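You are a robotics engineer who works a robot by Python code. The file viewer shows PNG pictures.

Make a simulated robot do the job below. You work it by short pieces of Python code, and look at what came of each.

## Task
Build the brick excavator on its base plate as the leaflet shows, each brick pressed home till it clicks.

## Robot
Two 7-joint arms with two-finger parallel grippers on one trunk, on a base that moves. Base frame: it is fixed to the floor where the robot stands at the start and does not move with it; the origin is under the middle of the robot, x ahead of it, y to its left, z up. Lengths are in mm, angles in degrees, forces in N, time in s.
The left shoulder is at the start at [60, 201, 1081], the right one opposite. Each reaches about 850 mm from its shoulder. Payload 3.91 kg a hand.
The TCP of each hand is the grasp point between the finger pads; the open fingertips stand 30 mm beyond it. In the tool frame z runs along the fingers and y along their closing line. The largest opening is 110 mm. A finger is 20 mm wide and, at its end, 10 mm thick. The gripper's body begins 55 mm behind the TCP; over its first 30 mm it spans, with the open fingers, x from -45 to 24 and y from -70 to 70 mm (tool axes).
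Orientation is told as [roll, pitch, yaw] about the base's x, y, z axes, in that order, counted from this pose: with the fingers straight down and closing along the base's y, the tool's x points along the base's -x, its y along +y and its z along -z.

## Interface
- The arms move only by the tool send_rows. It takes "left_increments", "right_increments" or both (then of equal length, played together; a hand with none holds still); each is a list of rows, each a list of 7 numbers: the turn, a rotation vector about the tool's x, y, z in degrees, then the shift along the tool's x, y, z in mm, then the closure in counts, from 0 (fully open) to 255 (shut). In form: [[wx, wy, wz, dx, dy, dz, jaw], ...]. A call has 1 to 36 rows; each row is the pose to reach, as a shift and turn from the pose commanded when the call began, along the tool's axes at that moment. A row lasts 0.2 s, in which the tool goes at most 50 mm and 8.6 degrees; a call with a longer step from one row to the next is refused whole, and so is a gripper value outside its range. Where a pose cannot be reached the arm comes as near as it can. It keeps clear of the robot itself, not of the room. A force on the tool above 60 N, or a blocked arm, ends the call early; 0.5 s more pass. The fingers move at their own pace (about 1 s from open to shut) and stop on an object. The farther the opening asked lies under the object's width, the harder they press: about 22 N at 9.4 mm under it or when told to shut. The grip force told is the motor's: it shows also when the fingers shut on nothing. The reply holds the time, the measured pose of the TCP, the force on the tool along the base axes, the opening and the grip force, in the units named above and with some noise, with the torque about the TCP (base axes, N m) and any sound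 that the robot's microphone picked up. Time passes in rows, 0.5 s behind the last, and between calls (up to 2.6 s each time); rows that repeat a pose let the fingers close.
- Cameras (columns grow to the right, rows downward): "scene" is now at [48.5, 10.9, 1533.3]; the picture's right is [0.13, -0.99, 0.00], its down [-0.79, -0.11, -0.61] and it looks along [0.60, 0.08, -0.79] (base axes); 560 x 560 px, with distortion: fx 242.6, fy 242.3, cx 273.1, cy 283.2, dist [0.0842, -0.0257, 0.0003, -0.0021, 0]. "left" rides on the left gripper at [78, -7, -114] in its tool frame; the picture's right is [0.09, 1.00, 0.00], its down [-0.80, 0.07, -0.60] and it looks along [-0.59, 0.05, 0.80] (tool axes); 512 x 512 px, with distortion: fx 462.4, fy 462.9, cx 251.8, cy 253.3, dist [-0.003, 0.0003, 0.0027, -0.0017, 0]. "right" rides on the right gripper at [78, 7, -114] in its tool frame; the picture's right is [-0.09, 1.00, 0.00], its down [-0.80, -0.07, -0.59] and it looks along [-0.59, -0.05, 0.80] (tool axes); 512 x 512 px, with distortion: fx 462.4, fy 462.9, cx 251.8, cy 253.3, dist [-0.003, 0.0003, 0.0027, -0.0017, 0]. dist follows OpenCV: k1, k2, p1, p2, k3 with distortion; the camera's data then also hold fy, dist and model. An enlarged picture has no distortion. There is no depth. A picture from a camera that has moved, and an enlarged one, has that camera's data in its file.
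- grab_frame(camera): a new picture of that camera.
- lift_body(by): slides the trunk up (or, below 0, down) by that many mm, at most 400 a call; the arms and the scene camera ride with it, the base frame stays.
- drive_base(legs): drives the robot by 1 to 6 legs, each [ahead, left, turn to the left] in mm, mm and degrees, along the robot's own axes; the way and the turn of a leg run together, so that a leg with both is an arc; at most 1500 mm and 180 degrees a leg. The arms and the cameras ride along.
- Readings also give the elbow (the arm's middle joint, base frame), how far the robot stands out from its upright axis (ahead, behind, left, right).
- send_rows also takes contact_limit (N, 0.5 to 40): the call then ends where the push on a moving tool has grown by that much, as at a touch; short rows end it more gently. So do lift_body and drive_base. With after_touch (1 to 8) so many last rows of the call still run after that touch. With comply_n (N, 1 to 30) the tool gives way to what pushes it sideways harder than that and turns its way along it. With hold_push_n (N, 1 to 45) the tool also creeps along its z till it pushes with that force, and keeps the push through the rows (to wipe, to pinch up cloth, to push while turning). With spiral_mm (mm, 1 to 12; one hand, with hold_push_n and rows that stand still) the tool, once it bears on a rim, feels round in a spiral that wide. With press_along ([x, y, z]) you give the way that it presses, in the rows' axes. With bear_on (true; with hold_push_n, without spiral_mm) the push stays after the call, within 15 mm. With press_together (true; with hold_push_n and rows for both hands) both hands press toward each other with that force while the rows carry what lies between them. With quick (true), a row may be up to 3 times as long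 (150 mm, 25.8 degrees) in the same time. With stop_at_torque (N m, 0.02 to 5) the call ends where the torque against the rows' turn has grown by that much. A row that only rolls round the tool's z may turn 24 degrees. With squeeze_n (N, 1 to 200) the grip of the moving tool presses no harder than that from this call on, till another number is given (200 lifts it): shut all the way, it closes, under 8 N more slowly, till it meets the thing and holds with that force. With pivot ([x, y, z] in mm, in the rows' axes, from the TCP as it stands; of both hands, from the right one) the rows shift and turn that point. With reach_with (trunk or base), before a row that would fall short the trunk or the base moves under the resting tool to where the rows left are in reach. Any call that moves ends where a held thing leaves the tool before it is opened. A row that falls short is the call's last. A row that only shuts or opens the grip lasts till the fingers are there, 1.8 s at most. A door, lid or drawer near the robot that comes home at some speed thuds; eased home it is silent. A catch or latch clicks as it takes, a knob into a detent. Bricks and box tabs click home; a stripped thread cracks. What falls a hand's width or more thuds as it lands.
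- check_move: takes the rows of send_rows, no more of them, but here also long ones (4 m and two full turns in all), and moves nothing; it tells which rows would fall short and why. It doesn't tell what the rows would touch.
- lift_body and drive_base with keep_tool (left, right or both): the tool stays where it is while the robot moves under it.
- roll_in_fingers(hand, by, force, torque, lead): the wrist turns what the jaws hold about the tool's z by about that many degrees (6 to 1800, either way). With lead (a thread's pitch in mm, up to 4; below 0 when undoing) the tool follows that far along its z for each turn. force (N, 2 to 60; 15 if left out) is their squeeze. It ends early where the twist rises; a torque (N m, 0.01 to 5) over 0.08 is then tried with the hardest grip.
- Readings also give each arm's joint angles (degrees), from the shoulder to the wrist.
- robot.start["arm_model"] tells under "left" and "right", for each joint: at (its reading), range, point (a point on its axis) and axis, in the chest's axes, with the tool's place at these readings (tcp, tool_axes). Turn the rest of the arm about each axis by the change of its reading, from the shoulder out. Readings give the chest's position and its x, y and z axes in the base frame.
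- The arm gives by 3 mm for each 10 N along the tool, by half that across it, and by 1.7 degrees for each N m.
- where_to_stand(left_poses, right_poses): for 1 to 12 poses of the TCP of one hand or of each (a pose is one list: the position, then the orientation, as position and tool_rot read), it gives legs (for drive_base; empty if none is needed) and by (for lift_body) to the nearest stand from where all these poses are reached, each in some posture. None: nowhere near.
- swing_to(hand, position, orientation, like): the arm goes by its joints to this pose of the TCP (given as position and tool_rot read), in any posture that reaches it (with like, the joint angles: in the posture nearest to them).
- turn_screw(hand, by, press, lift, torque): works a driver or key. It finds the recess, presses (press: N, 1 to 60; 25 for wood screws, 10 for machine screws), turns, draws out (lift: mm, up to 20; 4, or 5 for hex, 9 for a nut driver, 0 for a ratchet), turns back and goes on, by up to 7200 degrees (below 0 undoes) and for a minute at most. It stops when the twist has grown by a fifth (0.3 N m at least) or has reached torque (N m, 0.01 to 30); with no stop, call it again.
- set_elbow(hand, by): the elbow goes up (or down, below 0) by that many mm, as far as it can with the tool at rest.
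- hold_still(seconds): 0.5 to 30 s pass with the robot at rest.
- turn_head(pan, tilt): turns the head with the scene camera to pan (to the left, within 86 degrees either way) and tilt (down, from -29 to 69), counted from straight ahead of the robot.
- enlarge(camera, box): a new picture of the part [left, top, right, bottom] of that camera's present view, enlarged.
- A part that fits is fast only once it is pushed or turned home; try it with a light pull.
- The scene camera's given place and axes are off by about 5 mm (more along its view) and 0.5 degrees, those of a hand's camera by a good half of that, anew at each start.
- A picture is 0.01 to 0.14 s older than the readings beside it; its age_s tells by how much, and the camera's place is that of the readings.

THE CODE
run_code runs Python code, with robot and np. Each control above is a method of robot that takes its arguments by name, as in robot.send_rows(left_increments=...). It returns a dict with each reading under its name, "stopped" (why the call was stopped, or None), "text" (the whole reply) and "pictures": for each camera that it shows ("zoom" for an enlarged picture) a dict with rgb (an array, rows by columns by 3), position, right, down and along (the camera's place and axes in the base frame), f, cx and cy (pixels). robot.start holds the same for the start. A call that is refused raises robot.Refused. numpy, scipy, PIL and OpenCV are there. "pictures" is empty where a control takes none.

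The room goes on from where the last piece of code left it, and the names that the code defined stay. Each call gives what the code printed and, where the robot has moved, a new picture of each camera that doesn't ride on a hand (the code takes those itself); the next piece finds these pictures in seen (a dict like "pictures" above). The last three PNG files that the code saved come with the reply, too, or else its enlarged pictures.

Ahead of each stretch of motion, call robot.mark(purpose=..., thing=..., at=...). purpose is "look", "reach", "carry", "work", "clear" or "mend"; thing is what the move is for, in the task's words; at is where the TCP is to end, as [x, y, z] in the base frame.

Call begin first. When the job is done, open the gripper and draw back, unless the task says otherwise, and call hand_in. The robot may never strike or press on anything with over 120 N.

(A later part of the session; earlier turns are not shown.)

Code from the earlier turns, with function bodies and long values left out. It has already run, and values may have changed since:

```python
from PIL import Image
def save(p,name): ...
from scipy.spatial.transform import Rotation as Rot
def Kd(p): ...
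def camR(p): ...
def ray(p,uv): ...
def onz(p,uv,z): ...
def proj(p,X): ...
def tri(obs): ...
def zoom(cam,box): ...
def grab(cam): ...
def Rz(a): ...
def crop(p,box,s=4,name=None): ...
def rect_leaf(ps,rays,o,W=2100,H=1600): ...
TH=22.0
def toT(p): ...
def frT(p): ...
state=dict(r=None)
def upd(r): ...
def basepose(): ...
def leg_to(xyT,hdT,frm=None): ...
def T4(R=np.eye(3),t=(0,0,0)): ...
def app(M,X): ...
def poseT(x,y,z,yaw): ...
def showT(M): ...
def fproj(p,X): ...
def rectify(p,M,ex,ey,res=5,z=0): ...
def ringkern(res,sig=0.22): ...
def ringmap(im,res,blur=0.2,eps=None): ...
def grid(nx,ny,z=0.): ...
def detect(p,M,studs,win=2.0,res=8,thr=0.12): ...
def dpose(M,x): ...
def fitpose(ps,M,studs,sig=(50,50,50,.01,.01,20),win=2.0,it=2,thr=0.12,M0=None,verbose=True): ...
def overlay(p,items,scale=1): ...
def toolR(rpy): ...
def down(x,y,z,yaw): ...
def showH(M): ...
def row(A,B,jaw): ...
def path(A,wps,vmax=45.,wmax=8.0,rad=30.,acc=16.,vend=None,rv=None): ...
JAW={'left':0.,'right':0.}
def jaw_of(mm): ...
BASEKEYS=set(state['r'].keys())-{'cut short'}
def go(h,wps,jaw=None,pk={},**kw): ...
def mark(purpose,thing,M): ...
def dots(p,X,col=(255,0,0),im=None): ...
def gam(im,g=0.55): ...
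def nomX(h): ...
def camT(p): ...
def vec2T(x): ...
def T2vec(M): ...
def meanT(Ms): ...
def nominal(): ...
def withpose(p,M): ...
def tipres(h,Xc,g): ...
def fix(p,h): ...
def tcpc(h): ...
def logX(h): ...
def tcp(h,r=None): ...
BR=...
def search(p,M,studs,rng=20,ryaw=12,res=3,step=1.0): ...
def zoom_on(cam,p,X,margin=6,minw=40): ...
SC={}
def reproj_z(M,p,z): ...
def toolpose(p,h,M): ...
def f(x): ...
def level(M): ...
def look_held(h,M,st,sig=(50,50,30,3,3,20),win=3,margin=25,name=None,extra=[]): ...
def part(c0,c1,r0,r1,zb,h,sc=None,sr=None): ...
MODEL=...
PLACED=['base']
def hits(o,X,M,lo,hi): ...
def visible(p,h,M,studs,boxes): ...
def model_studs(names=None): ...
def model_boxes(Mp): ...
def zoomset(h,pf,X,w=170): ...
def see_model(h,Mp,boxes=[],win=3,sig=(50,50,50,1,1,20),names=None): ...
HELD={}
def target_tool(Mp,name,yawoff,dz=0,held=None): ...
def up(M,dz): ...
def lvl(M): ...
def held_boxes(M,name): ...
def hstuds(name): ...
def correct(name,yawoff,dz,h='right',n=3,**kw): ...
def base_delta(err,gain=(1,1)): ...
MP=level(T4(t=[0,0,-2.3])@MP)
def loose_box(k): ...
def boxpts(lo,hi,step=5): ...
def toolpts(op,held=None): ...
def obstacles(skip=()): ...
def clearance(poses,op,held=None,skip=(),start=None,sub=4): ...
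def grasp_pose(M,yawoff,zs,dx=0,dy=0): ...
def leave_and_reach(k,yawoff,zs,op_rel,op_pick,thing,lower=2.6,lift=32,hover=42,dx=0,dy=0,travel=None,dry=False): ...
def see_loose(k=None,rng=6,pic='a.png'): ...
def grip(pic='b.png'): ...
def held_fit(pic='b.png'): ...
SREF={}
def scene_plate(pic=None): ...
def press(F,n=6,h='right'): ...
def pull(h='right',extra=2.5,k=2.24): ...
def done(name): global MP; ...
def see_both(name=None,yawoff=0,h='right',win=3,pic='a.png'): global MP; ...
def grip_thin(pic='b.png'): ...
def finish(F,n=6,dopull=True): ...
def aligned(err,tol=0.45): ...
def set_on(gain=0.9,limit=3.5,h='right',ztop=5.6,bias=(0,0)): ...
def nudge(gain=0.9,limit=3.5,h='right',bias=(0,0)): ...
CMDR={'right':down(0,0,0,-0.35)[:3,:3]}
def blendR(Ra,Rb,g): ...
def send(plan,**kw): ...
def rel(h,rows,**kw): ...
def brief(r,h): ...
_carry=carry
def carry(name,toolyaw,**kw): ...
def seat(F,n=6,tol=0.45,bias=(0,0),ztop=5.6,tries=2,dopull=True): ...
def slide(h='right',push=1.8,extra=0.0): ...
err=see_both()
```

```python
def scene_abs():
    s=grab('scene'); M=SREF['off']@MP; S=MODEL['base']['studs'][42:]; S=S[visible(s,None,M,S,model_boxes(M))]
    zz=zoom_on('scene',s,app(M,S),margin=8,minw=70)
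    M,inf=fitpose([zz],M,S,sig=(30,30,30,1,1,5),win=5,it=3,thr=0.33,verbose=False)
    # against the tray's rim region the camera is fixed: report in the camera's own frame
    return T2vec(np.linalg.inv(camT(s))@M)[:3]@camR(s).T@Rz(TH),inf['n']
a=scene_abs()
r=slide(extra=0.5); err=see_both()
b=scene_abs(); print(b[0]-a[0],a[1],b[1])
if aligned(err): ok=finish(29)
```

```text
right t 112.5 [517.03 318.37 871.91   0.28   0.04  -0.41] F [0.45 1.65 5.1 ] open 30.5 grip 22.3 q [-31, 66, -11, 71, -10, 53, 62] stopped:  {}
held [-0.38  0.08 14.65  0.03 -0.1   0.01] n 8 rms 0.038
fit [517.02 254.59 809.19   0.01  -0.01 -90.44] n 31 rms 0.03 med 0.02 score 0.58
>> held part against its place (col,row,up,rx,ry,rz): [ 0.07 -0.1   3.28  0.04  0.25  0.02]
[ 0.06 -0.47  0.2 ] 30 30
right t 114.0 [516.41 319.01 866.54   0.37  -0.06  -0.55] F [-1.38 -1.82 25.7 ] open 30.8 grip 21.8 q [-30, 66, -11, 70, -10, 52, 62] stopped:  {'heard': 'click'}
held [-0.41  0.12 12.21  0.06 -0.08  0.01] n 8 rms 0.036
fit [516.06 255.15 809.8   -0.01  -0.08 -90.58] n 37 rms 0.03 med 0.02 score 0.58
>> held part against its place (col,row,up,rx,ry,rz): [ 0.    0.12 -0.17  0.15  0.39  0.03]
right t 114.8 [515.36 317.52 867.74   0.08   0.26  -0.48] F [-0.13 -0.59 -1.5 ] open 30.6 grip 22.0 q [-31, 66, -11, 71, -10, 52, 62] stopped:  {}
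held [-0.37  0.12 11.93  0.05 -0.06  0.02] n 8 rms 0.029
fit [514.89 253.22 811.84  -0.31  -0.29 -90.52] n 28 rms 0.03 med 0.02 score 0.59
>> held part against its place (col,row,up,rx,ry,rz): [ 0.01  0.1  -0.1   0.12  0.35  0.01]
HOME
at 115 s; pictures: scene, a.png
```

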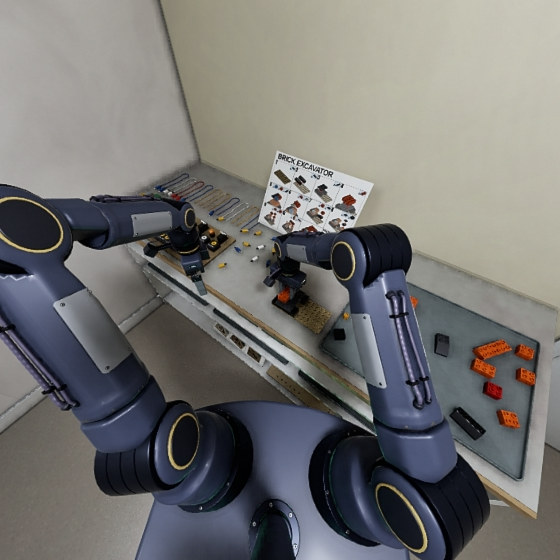

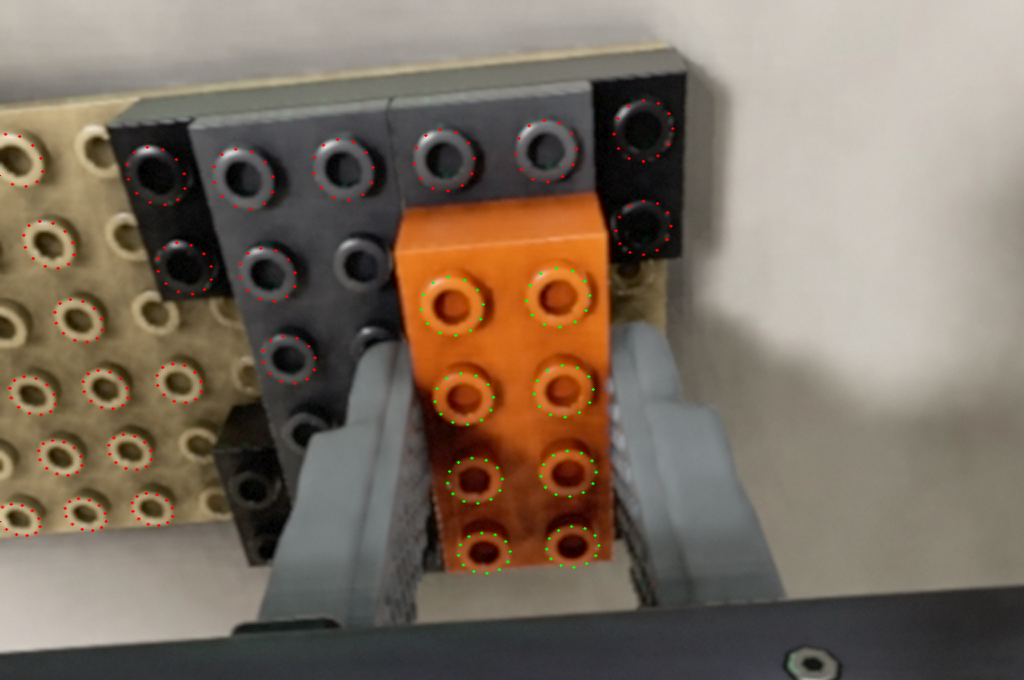

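```python
def carry(name,toolyaw,dz=10,lift=45,over=28,travel=None,off=(0,0),dry=False,via=None):
    h='right'; A=lvl(tcp(h))
    a=showT(MP)[5]+toolyaw; Bw=down(0,0,0,a)@HELD['B']; n=round((showT(Bw)[5]-showT(MP)[5])/90)*90
    HELD['G']=HELD['B']@T4(Rz(-n)); HELD['name']=name
    S0=grid(*BR[HELD['k']][:2])@Rz(n).T; assert np.abs(np.sort(S0,0)-np.sort(hstuds(name),0)).max()<.01
    Tt=lvl(target_tool(level(MP),name,0)); HELD['Tt']=Tt; To=T4(t=MP[:3,:3]@[off[0],off[1],0])@Tt
    zt_=max(A[2,3]+lift,Tt[2,3]+over) if travel is None else travel
    wps=[up(A,max(lift,0.6*(zt_-A[2,3])))]+([] if via is None else via(A,To))+[up(To,zt_-Tt[2,3]),up(To,dz)]
    ps=path(A,wps,vmax=46,acc=12,rad=28)
    m=MODEL[name]; hb=(HELD['G'],m['lo']-m['c'],m['hi']-m['c']); cl=clearance(ps[1:],state['r']['right_opening'],hb)
    print('part turned',n,'target',showH(Tt),'rows',len(ps),'clear',cl[:3],'fingers at home',clearance([Tt],state['r']['right_opening'])[:3])
    if dry or cl[0][1][0]<3: print('not sent',robot.check_move(right_increments=[row(A,B,255) for B in ps])['text']); return
    mark('carry',HELD['thing'],Tt)
    return send({h:(ps,JAW[h])})
def set_on(limit=3.5,h='right',ztop=5.6,bias=(0,0)):
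    name=HELD['name']; A=tcp(h); B0=target_tool(MP@T4(t=[bias[0],bias[1],0]),name,0,0); v=T2vec(np.linalg.inv(A)@B0); dz=v[2]
    c=v[:2]-np.sign(v[:2])*np.minimum(0.35*np.abs(v[:2]),1.1)
    def rw(z): return [v[3]*.4,v[4]*.4,v[5]*.6,c[0],c[1],dz-z,JAW[h]]
    z0_=min(dz-0.2,ztop+1.5); zs=[z0_]+list(np.arange(min(z0_-1,ztop),-3.5,-1.5))
    mark('work',HELD['thing'],B0)
    return rel(h,[rw(z) for z in zs],contact_limit=limit)
def seat(F,n=6,tol=0.45,bias=(0,0),ztop=5.6,tries=2,dopull=True):
    e0=T2vec(np.linalg.inv(MP@T4(t=MODEL[HELD['name']]['c']))@tcp('right')@HELD['G'])
    r=set_on(bias=bias,ztop=ztop); err=see_both(); print('LOG hover',e0[:2],'got',err[:3])
    for i in range(tries):
        if aligned(err,tol) or err[2]>5.2 or np.hypot(*err[:2])<tol: break
        r=slide(extra=1.1); err=see_both()
    if aligned(err,tol): return finish(F,n,dopull)
    print('NOT ALIGNED'); return False
low=done('body1')
r=leave_and_reach('o24B',270,14.5,44,80,'orange 2x4 brick',lower=low,hover=38,lift=32)
see_loose()
```

```text
lifted 2.3
rows 16 clear [('body1', (2.5, 1)), ('deck2', (3.0, 0)), ('deck1', (6.6, 0))] [('body1', (13.6, 0)), ('o24B', (23.9, 12)), ('deck1', (32.8, 0))]
right t 115.7 [515.87 316.96 865.75   0.03   0.18  -0.47] F [-0.35 -0.07  0.1 ] open 44.6 grip 0.1 q [-31, 66, -11, 71, -10, 52, 62] stopped:  {}
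right t 119.9 [745.46 -36.61 877.8    0.17  -0.09  92.46] F [-0.39  0.37  0.4 ] open 79.2 grip 0.1 q [24, 50, 8, 69, -30, 58, -67] stopped:  {}
fit [ 745.94  -36.59  826.23   -0.     -0.   -177.17] n 8 rms 0.02 med 0.01 score 0.62
moved by [ 1.74  1.16 -0.07 -0.   -0.    0.18] score 0.56
grasp clearance [('o23A', (38.0, 0)), ('rimF', (43.6, 0)), ('gslope', (86.7, 0))]
at 120 s; pictures: scene, a.png
```

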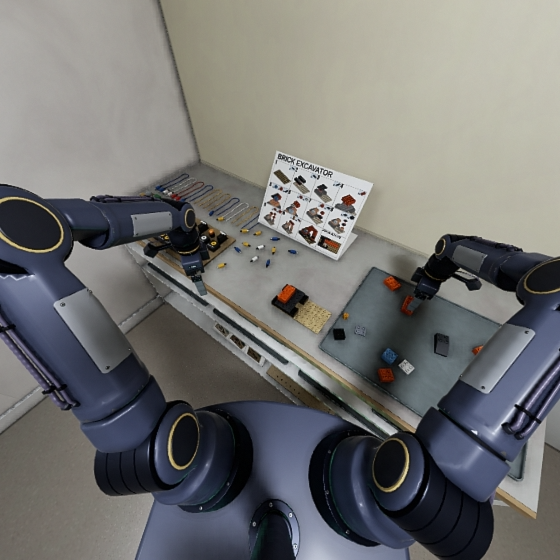

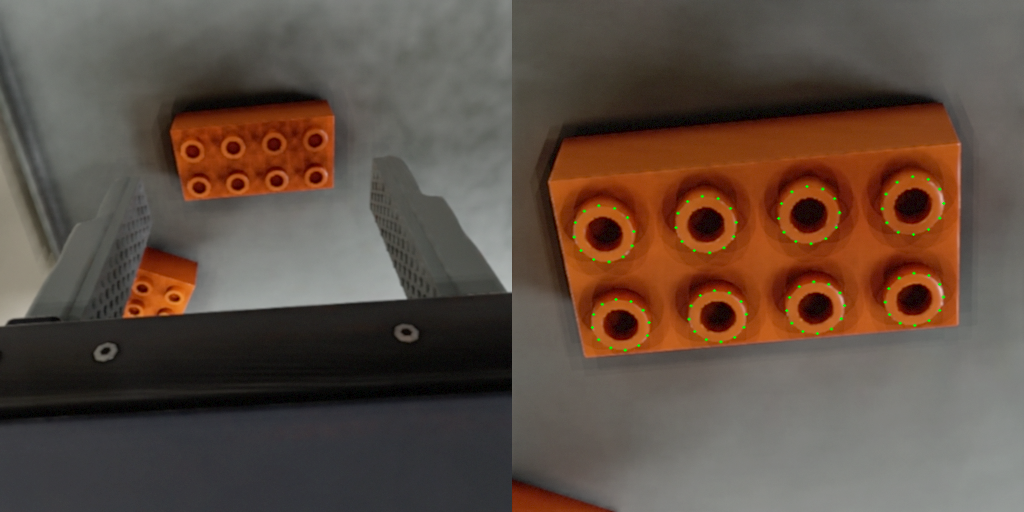

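```python
scene_plate()
grip()
r=carry('body2',180,off=(5.5,0),over=28)
err=see_both(win=5)
```

```text
scene: plate against belief [-0.25 -0.95  0.44  0.02  0.02 -0.08] n 63 med 0.02
right t 122.3 [743.64 -36.8  840.91  -0.05  -0.29  92.73] F [-0.34 -0.3   0.2 ] open 62.5 grip 21.9 q [24, 54, 7, 69, -30, 54, -67] stopped:  {}
in hand [ 0.32  0.06 15.09 -0.03 -0.05  0.13] n 8 rms 0.033
part turned 270 target [515.23 285.56 869.09   0.     0.    89.61] rows 14 clear [('body1', (5.5, 11)), ('deck2', (6.3, 11)), ('deck1', (8.3, 11))] fingers at home [('deck2', (4.3, 0)), ('body1', (5.6, 0)), ('deck1', (7.0, 0))]
right t 126.1 [515.13 280.07 878.84  -0.1    0.13  89.58] F [ 0.32 -0.02  0.4 ] open 62.5 grip 22.4 q [-19, 59, 6, 80, -31, 53, -16] stopped:  {}
held [ 0.35  0.05 15.06 -0.03 -0.07  0.22] n 8 rms 0.036
fit [516.77 252.66 809.3    0.06   0.13 -90.6 ] n 28 rms 0.05 med 0.04 score 0.56
>> held part against its place (col,row,up,rx,ry,rz): [ 4.88 -1.89  9.62  0.   -0.19 -0.05]
at 126 s; pictures: scene, b.png, a.png
```

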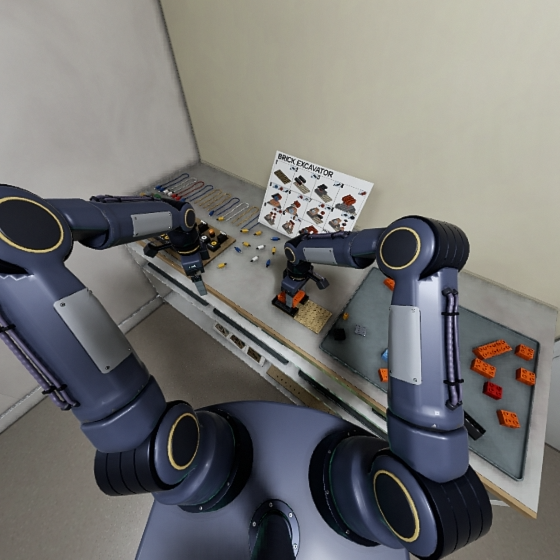

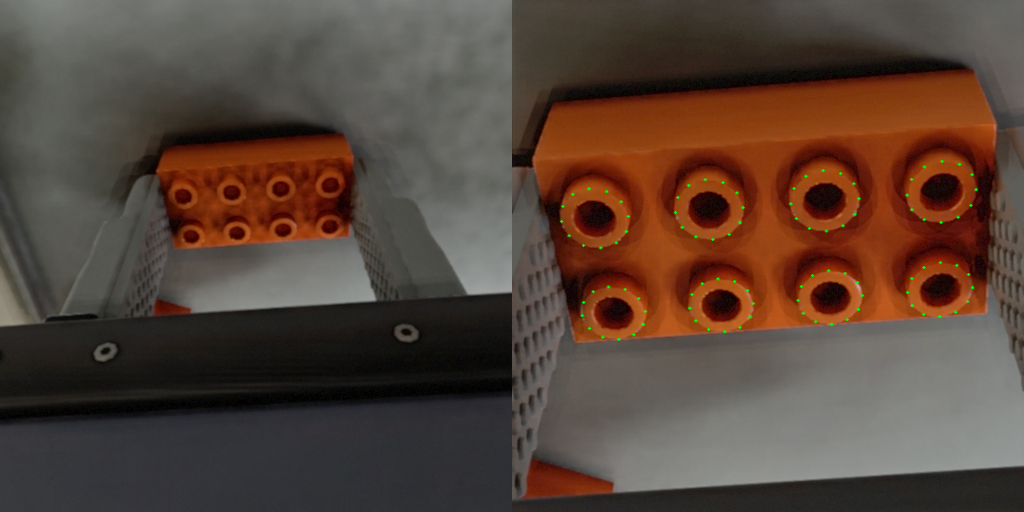

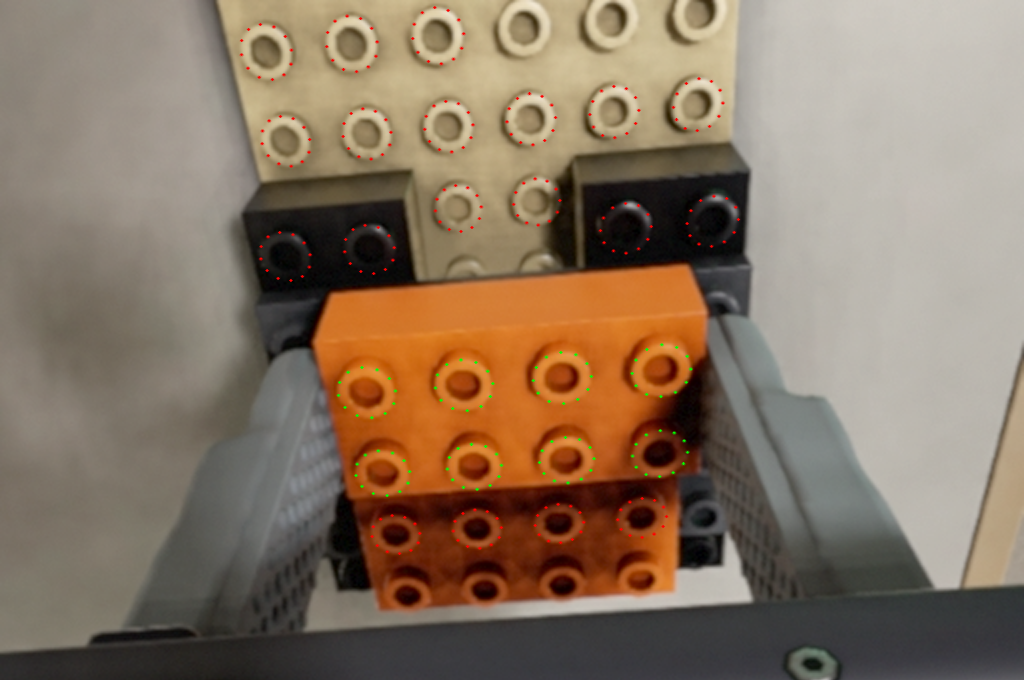

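```python
ok=seat(28,bias=(-1.0,0))
```

```text
right t 127.6 [517.29 283.29 873.74  -0.07   0.13  89.54] F [-0.82 -0.96  1.3 ] open 62.5 grip 21.9 q [-19, 61, 6, 79, -31, 53, -17] stopped: stopped in row 5 (right hand): the force on the tool changed by as much as was asked; the  {}
held [ 0.36  0.05 15.05 -0.03 -0.07  0.22] n 8 rms 0.036
fit [516.35 251.24 810.05   0.03   0.01 -90.66] n 19 rms 0.05 med 0.04 score 0.58
>> held part against its place (col,row,up,rx,ry,rz): [ 0.33  0.57  3.83  0.02 -0.07 -0.02]
LOG hover [ 4.88 -1.89] got [0.33 0.57 3.83]
right t 128.7 [517.1  285.37 873.08  -0.15   0.03  89.49] F [ 0.61 -1.97  5.3 ] open 62.5 grip 22.1 q [-19, 61, 6, 78, -31, 53, -17] stopped:  {}
held [ 0.36  0.05 15.05 -0.03 -0.07  0.22] n 8 rms 0.035
fit [516.83 252.61 810.36   0.16   0.05 -90.71] n 21 rms 0.05 med 0.04 score 0.58
>> held part against its place (col,row,up,rx,ry,rz): [-0.43 -0.01  2.84 -0.04 -0.01 -0.02]
right t 130.1 [517.71 285.83 867.27  -0.18   0.12  89.51] F [-1.95 -6.44 24.4 ] open 62.7 grip 21.3 q [-19, 62, 6, 78, -31, 52, -17] stopped:  {'heard': 'click'}
held [ 0.69  0.09 13.37  0.   -0.01  0.15] n 8 rms 0.022
fit [517.44 252.48 809.46   0.16   0.01 -90.64] n 21 rms 0.05 med 0.04 score 0.57
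>> held part against its place (col,row,up,rx,ry,rz): [-0.64 -0.03 -0.37  0.03 -0.12 -0.  ]
right t 131.0 [516.11 285.18 869.5   -0.02   0.15  89.56] F [-0.59  0.13 -2.  ] open 62.4 grip 22.4 q [-19, 61, 6, 78, -31, 53, -16] stopped:  {}
held [ 0.72  0.06 13.29 -0.   -0.    0.16] n 8 rms 0.020
fit [515.74 251.78 811.79   0.04   0.   -90.61] n 18 rms 0.05 med 0.04 score 0.57
>> held part against its place (col,row,up,rx,ry,rz): [-0.65 -0.01 -0.38 -0.02 -0.15  0.01]
HOME
at 131 s; pictures: scene, a.png
```

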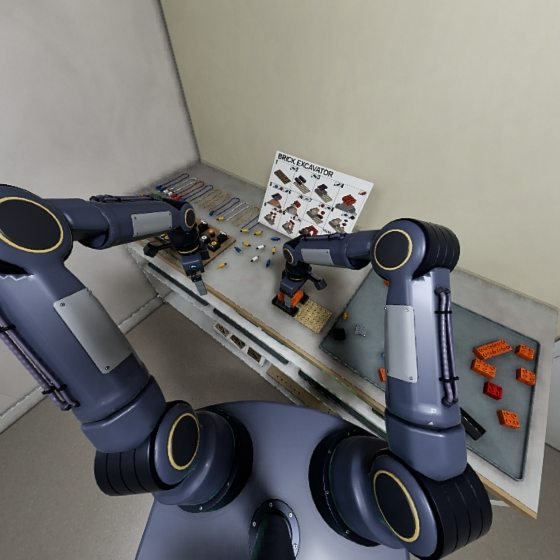

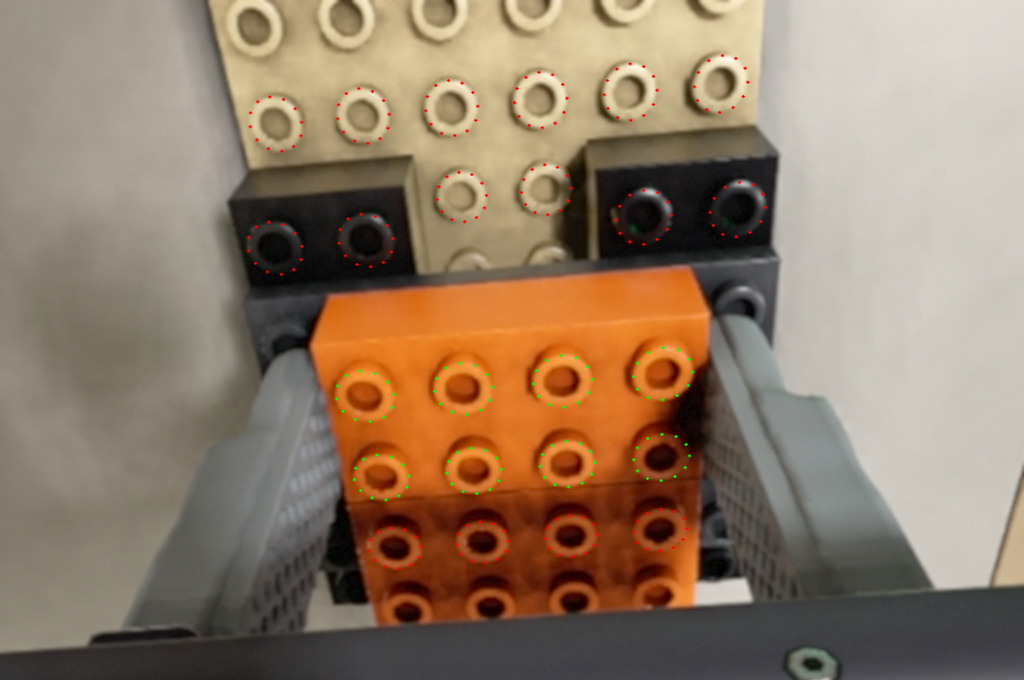

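```python
def along_ray(err,z):
    "shift the measured error along the camera's ray to the height z"
    c=app(np.linalg.inv(MP),fix(grab('right'),'right')['position'])-MODEL[HELD['name']]['c']-err[:3]
    return (err[:3]+c/c[2]*(z-err[2]))[:2]
def aligned(err,tol=0.45): return np.hypot(*along_ray(err,3.35))<tol and 1.5<err[2]<4.25 and abs(err[5])<1.0
def slide(err,h='right',push=1.8,extra=1.1):
    e=along_ray(err,4.45); A=tcp(h); w=(A[:3,:3].T@MP[:3,:3]@np.r_[-e,0])[:2]; d=np.linalg.norm(w); w=w*(d+extra)/d
    F=max(0,state['r'][h+'_ft_force'][2]); z=max(0.2,push-F/2.24); yaw=err[5]*0.6
    rows=[[0,0,yaw*t,w[0]*t,w[1]*t,z+0.6*t,JAW[h]] for t in (0.15,0.45,0.75,1.0)]
    return rel(h,rows)
def seat(F,n=6,tol=0.45,bias=(0,0),ztop=5.6,tries=2,dopull=True):
    e0=T2vec(np.linalg.inv(MP@T4(t=MODEL[HELD['name']]['c']))@tcp('right')@HELD['G'])
    r=set_on(bias=bias,ztop=ztop); err=see_both(); print('LOG hover',e0[:2],'got',err[:3])
    for i in range(tries):
        if aligned(err,tol) or err[2]>5.6: break
        r=slide(err); err=see_both()
    if aligned(err,tol): return finish(F,n,dopull)
    print('NOT ALIGNED'); return False
low=done('body2')
r=leave_and_reach('blue',180,14.0,74,45,'blue 2x2 brick',lower=low,hover=38,lift=32)
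see_loose()
```

```text
lifted 2.6
rows 12 clear [('deck2', (4.2, 0)), ('body2', (4.8, 1)), ('deck1', (6.2, 0))] [('blue', (22.9, 8)), ('o22A', (24.0, 8)), ('body2', (28.9, 0))]
right t 132.1 [514.9  284.82 868.25  -0.07   0.12  89.52] F [0.07 0.19 0.2 ] open 73.5 grip 0.1 q [-19, 61, 6, 79, -31, 52, -16] stopped:  {}
right t 135.2 [530.07 -48.26 876.59  -0.2   -0.12  80.3 ] F [ 0.17 -0.39  0.2 ] open 44.5 grip 0.1 q [12, 28, -4, 121, -36, 30, -36] stopped:  {}
fit [529.81 -50.66 827.03  -0.     0.   -99.76] n 4 rms 0.02 med 0.01 score 0.57
moved by [ 1.28 -0.68  0.73 -0.    0.   -0.  ] score 0.52
grasp clearance [('o22A', (10.2, 0)), ('white', (25.0, 0)), ('rimN', (54.1, 0))]
at 135 s; pictures: scene, a.png
```

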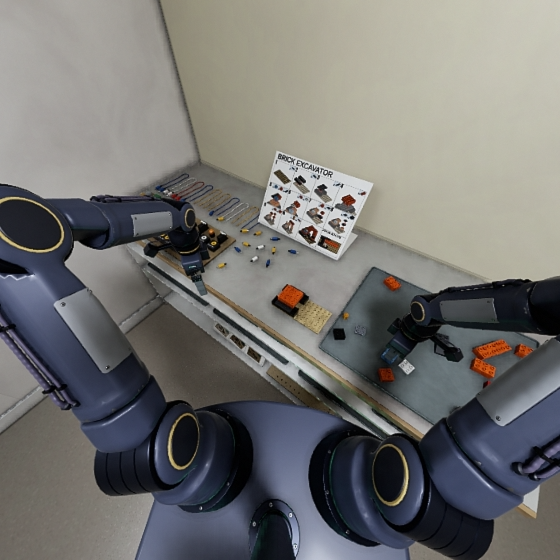

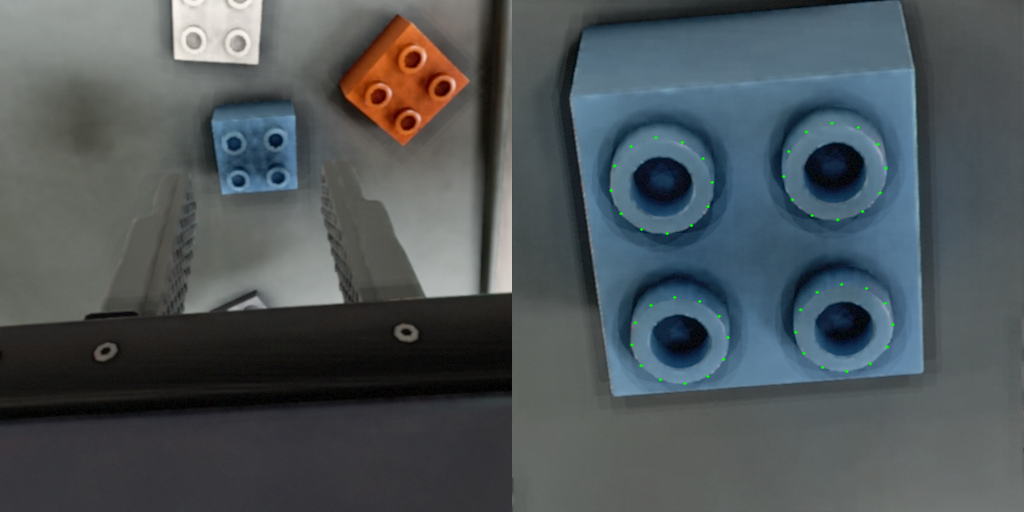

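```python
pA=fix(grab('right'),'right'); zrimA=fix(zoom('right',[330,0,512,182]),'right')
for k in ('o22A',):
    S=grid(2,2); M,sc=search(zrimA,SC[k],S,rng=6,ryaw=4); SC[k],_=fitpose([zrimA],M,S,sig=(20,20,2,.05,.05,10),win=1.5,it=3)
scene_plate()
grip()
pB=fix(grab('right'),'right')
r=carry('blue',180,over=28)
err=see_both(win=5)
Image.fromarray(np.hstack([gam(zrimA['rgb']),gam(pB['rgb'])])).save('c.png')
```

```text
fit [ 469.74  -62.61  826.81   -0.      0.   -142.4 ] n 4 rms 0.01 med 0.00 score 0.61
scene: plate against belief [-1.38 -0.35  0.73 -0.07 -0.15  0.02] n 61 med 0.04
right t 137.4 [530.79 -51.2  840.62   0.05   0.06  80.32] F [-1.28 -0.24 -0.1 ] open 30.5 grip 21.8 q [12, 34, -7, 120, -39, 24, -33] stopped:  {}
in hand [ 0.24  0.13 12.77 -0.01 -0.03 -0.06] n 4 rms 0.049
part turned 0 target [500.21 284.19 885.97   0.     0.    89.34] rows 12 clear [('body1', (6.3, 9)), ('body2', (6.3, 9)), ('o22A', (23.9, 0))] fingers at home [('body2', (2.0, 0)), ('body1', (6.1, 0)), ('deck2', (21.2, 0))]
right t 140.8 [499.38 283.73 895.72   0.2   -0.11  89.39] F [ 0.02 -0.76  0.6 ] open 30.5 grip 21.1 q [-21, 57, 6, 82, -29, 54, -15] stopped:  {}
held [ 0.23  0.1  12.82 -0.01 -0.07  0.13] n 4 rms 0.061
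fit [516.58 251.99 809.79   0.06  -0.16 -90.62] n 20 rms 0.07 med 0.03 score 0.56
>> held part against its place (col,row,up,rx,ry,rz): [ 0.86 -1.62  9.22 -0.27  0.33 -0.12]
at 141 s; pictures: scene, b.png, a.png, c.png
```

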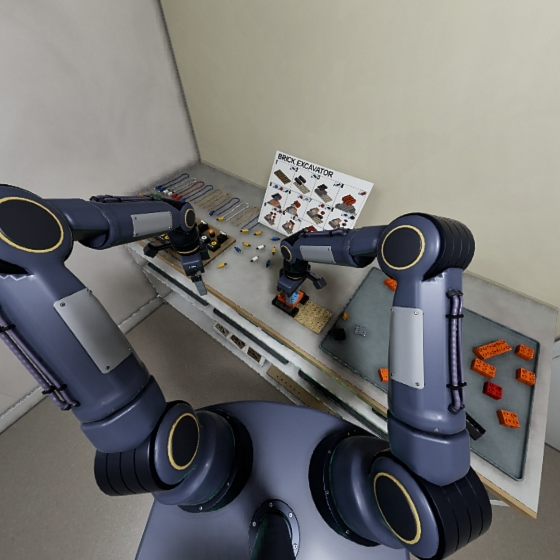

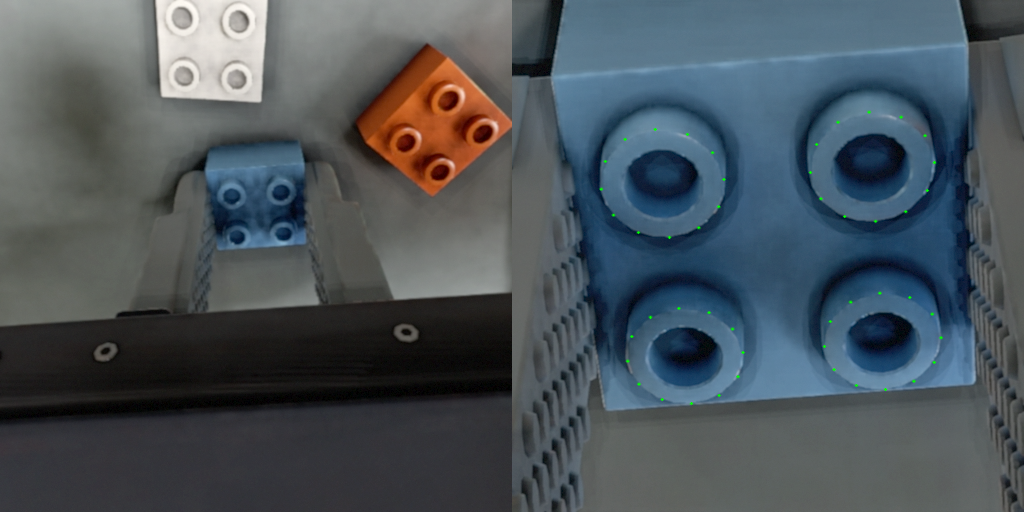

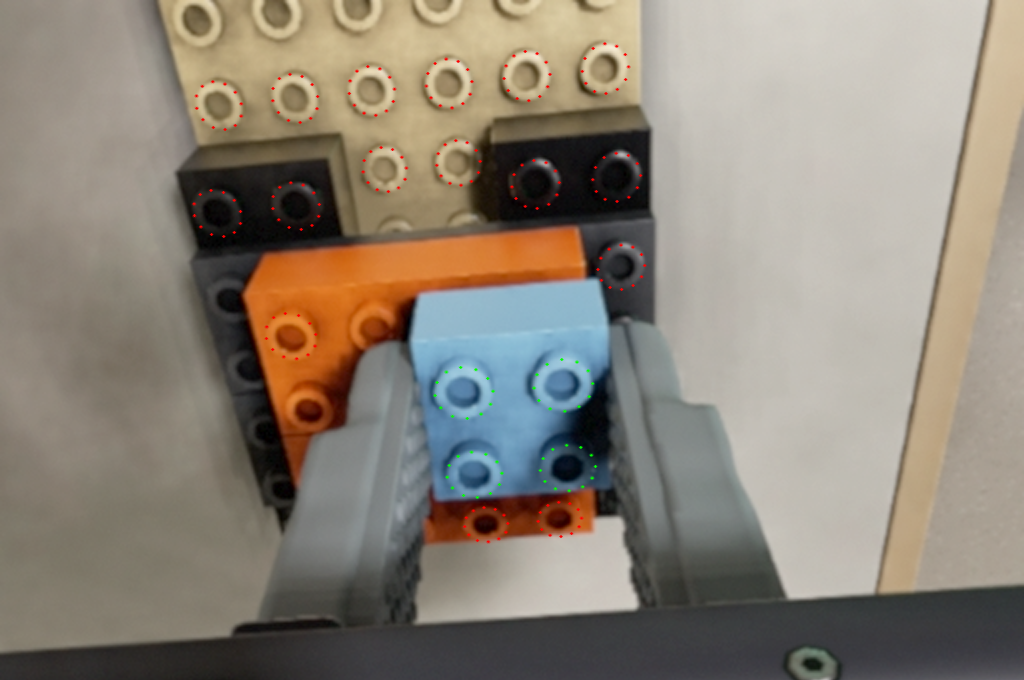

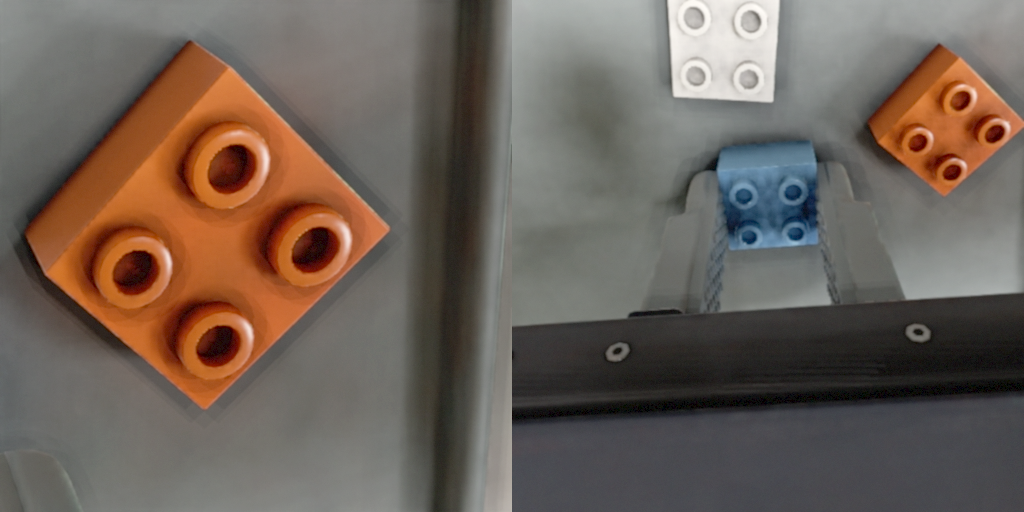

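```python
ok=seat(19,n=5)
print(toT(onz(zrimA,[(415,250),(445,250),(475,250),(490,250)],803)),toT(onz(zrimA,[(475,250),(490,250)],810)))
```

```text
right t 142.5 [500.18 283.69 890.66  -0.13   0.41  89.41] F [ 0.07 -0.35  0.7 ] open 30.5 grip 22.0 q [-21, 58, 6, 81, -30, 54, -15] stopped: stopped in row 6 (right hand): the force on the tool changed by as much as was asked; the  {}
held [ 0.22  0.1  12.82 -0.01 -0.07  0.13] n 4 rms 0.062
fit [516.47 251.21 809.45   0.07  -0.22 -90.57] n 20 rms 0.07 med 0.03 score 0.56
>> held part against its place (col,row,up,rx,ry,rz): [ 0.28 -0.6   4.53  0.04 -0.12 -0.15]
LOG hover [ 0.86 -1.62] got [ 0.28 -0.6   4.53]
right t 143.6 [500.37 286.45 889.56   0.07   0.32  89.42] F [-1.99 -0.92  3.8 ] open 30.5 grip 21.8 q [-21, 58, 6, 81, -29, 54, -15] stopped:  {}
held [ 0.22  0.11 12.83 -0.01 -0.07  0.14] n 4 rms 0.062
fit [515.91 253.57 809.45  -0.09  -0.21 -90.59] n 22 rms 0.07 med 0.03 score 0.57
>> held part against its place (col,row,up,rx,ry,rz): [-0.18 -0.1   3.38  0.01 -0.04 -0.13]
right t 144.7 [500.24 285.39 886.68   0.     0.46  89.46] F [-2.73 -4.08 18.9 ] open 30.5 grip 21.9 q [-21, 59, 6, 80, -30, 54, -15] stopped:  {'heard': 'click'}
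held [ 0.21  0.11 12.84 -0.01 -0.07  0.13] n 4 rms 0.061
fit [515.87 252.45 809.87  -0.01  -0.22 -90.57] n 22 rms 0.06 med 0.04 score 0.57
>> held part against its place (col,row,up,rx,ry,rz): [-0.24 -0.08  0.1  -0.   -0.17 -0.11]
right t 145.5 [501.42 284.98 888.63  -0.03   0.28  89.45] F [-0.21 -0.24 -0.6 ] open 30.5 grip 21.7 q [-21, 58, 6, 81, -29, 53, -15] stopped:  {}
held [ 0.21  0.1  12.83 -0.01 -0.07  0.14] n 4 rms 0.059
fit [517.11 252.27 811.74   0.05  -0.02 -90.6 ] n 23 rms 0.06 med 0.03 score 0.56
>> held part against its place (col,row,up,rx,ry,rz): [-0.25 -0.06  0.09 -0.03 -0.19 -0.09]
HOME
[[436.87 -47.9  803.  ]
 [432.64 -46.79 803.  ]
 [428.4  -45.68 803.  ]
 [426.29 -45.12 803.  ]] [[431.43 -48.68 810.  ]
 [429.39 -48.14 810.  ]]
at 146 s; pictures: scene, a.png
```

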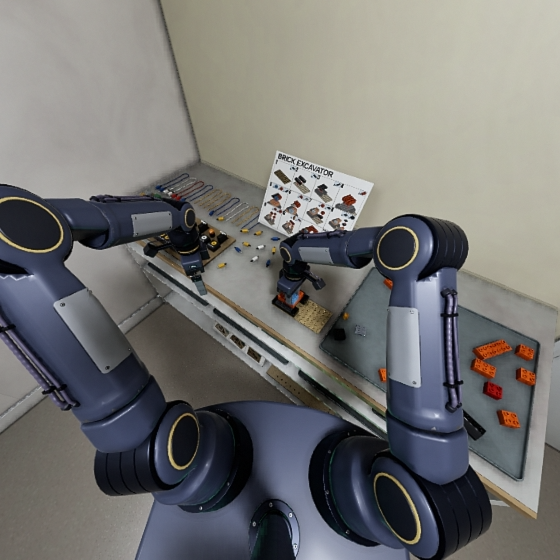

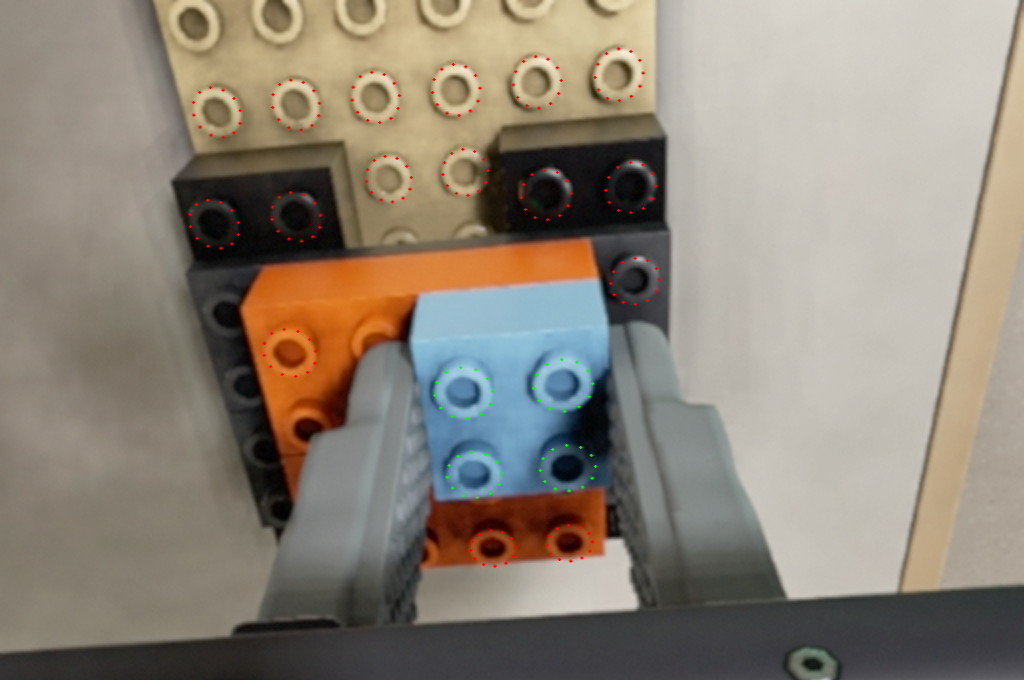

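```python
_obst=obstacles
def obstacles(skip=()):
    O=_obst(skip); Tt_=poseT(0,0,0,0)
    if 'rimN' in O: O['rimN']=(Tt_,[426,-396,795],[436,136,812])
    return O
low=done('blue')
r=leave_and_reach('o22A',180,14.0,43,44,'orange 2x2 brick',lower=low,hover=38,lift=32)
see_loose()
```

```text
lifted 2.5
rows 12 clear [('body2', (4.3, 0)), ('blue', (5.2, 1)), ('body1', (7.1, 0))] [('o22A', (22.8, 8)), ('blue', (33.1, 0)), ('rimN', (37.3, 8))]
right t 146.4 [501.61 284.66 887.05   0.04   0.48  89.47] F [-0.11 -0.82  1.  ] open 42.6 grip 0.0 q [-21, 59, 6, 81, -30, 53, -15] stopped:  {}
right t 149.9 [471.58 -62.1  875.61   0.05   0.06  37.73] F [1.3  0.01 0.4 ] open 43.5 grip 0.0 q [-1, 24, -19, 133, -32, 22, 5] stopped:  {}
fit [ 470.18  -62.72  825.64    0.      0.   -142.39] n 4 rms 0.02 med 0.01 score 0.60
moved by [ 0.44 -0.12 -1.17  0.    0.    0.01] score 0.54
grasp clearance [('rimN', (6.7, 0)), ('white', (21.2, 0)), ('black22', (96.7, 0))]
at 150 s; pictures: scene, a.png
```

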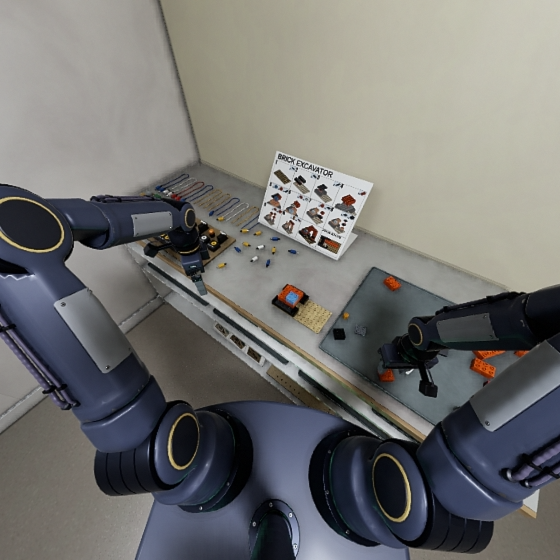

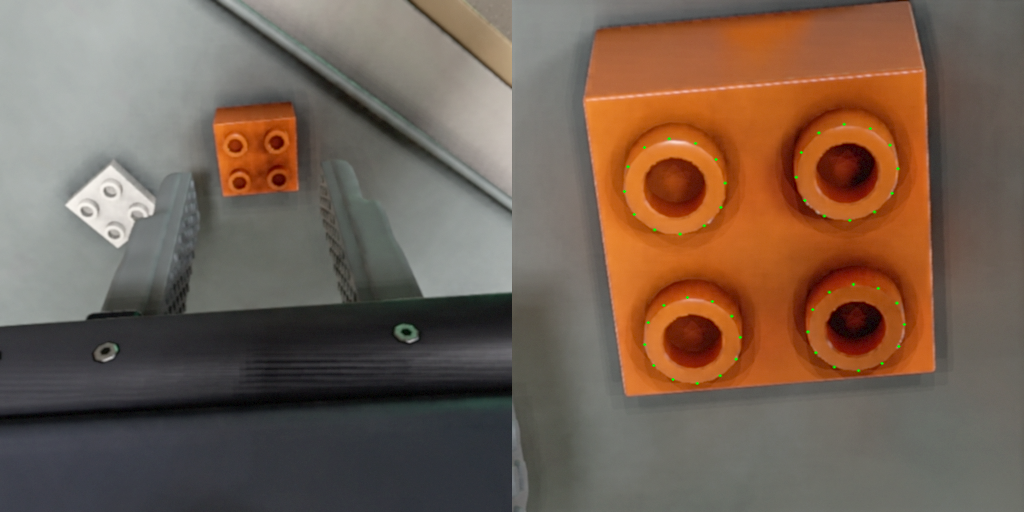

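```python
scene_plate()
grip()
r=carry('ocab',90,off=(0,5.5),over=42)
if r: err=see_both(win=5)
```

```text
scene: plate against belief [-1.46 -0.42  0.67 -0.08 -0.22 -0.08] n 55 med 0.04
right t 152.1 [468.76 -61.18 841.59   0.13  -0.3   37.73] F [ 0.02 -0.22  1.6 ] open 30.8 grip 21.6 q [-1, 32, -22, 133, -35, 13, 8] stopped:  {}
in hand [-0.87  0.08 14.41  0.01 -0.03  0.17] n 4 rms 0.044
part turned 270 target [532.58 284.02 887.61   0.     0.    -0.43] rows 13 clear [('blue', (5.3, 9)), ('body1', (6.3, 10)), ('body2', (6.3, 10))] fingers at home [('body1', (3.6, 0)), ('body2', (3.6, 0)), ('blue', (5.1, 0))]
right t 155.7 [537.93 281.85 897.14   0.25   0.1   -0.52] F [-1.   -0.35  0.3 ] open 30.8 grip 21.9 q [-30, 60, -14, 75, -8, 53, 56] stopped:  {}
held [-0.99  0.08 14.62  0.01 -0.04 -0.01] n 4 rms 0.038
fit [516.78 252.39 809.23   0.12  -0.29 -90.69] n 56 rms 0.05 med 0.03 score 0.63
>> held part against its place (col,row,up,rx,ry,rz): [ 2.52  5.92  9.39 -0.17  0.54  0.18]
at 156 s; pictures: scene, b.png, a.png
```

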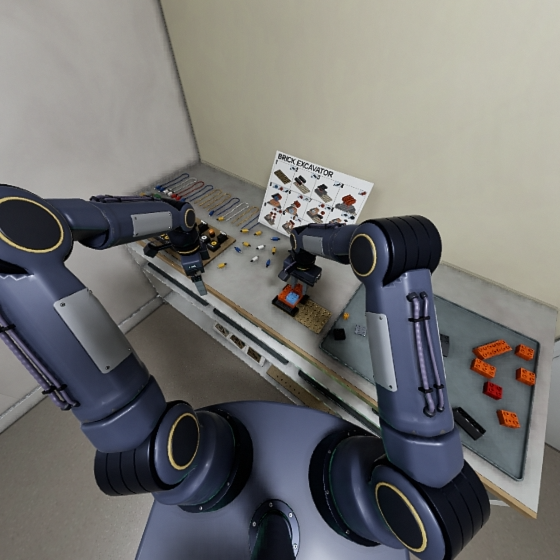

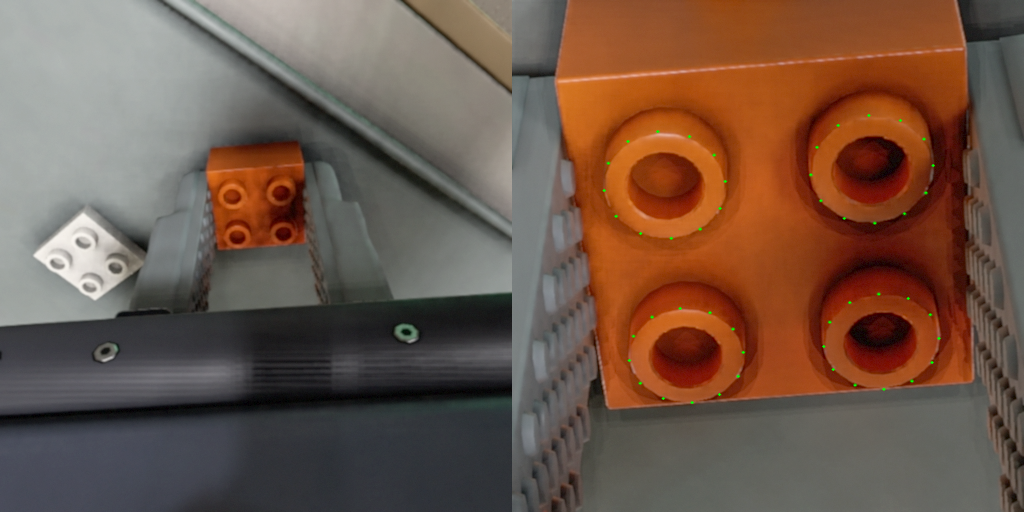

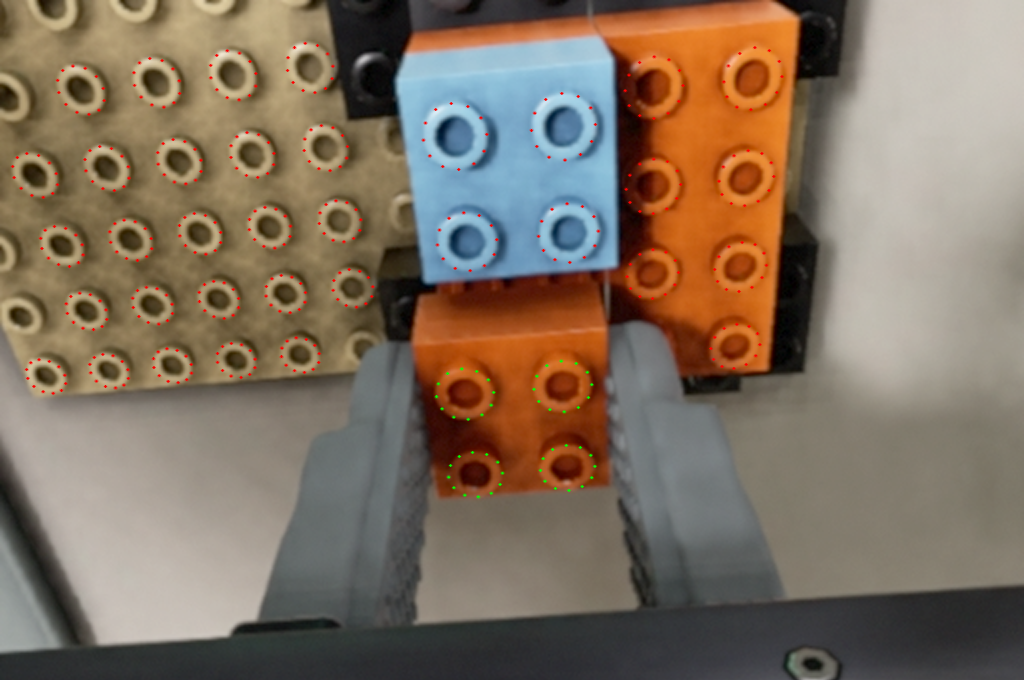

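```python
def per_part(h='right',boxes=None,Mp=None,names=None):
    Mp=MP if Mp is None else Mp
    p=grab(h); pf=fix(p,h) if h!='scene' else p; hh=h if h!='scene' else None
    bx=model_boxes(Mp)+(boxes or [])
    S=MODEL['base']['studs']; S=S[visible(pf,hh,Mp,S,bx)]; w=150 if hh else 60
    Mb,i0=fitpose(zoomset(h,pf,app(Mp,S),w=w),Mp,S,sig=(50,50,50,2,2,5),win=2,thr=.3)
    for k in (names or PLACED[1:]):
        S=MODEL[k]['studs']; S=S[visible(pf,hh,Mb,S,bx)]
        if len(S)<2: continue
        c=S.mean(0); M0=Mb@T4(t=c)
        M,i=fitpose(zoomset(h,pf,app(Mb,S),w=w-20),M0,S-c,sig=(5,5,5,.01,.01,.01),win=2,verbose=False,thr=.25)
        print(k,'top',round(c[2],1),'off',T2vec(np.linalg.inv(M0)@M)[:3],'n',i['n'],'rms %.3f'%i['rms'])
per_part(boxes=held_boxes(tcp('right')@HELD['G'],'ocab'))
```

```text
fit [516.74 252.35 809.37   0.27   0.01 -90.61] n 60 rms 0.01 med 0.01 score 0.65
body1 top 44.8 off [-0.21  0.18 -0.11] n 10 rms 0.025
blue top 64.0 off [-0.49  0.09  0.21] n 4 rms 0.013
at 156 s; pictures: 854_zoom.png, 855_zoom.png, 856_zoom.png
```

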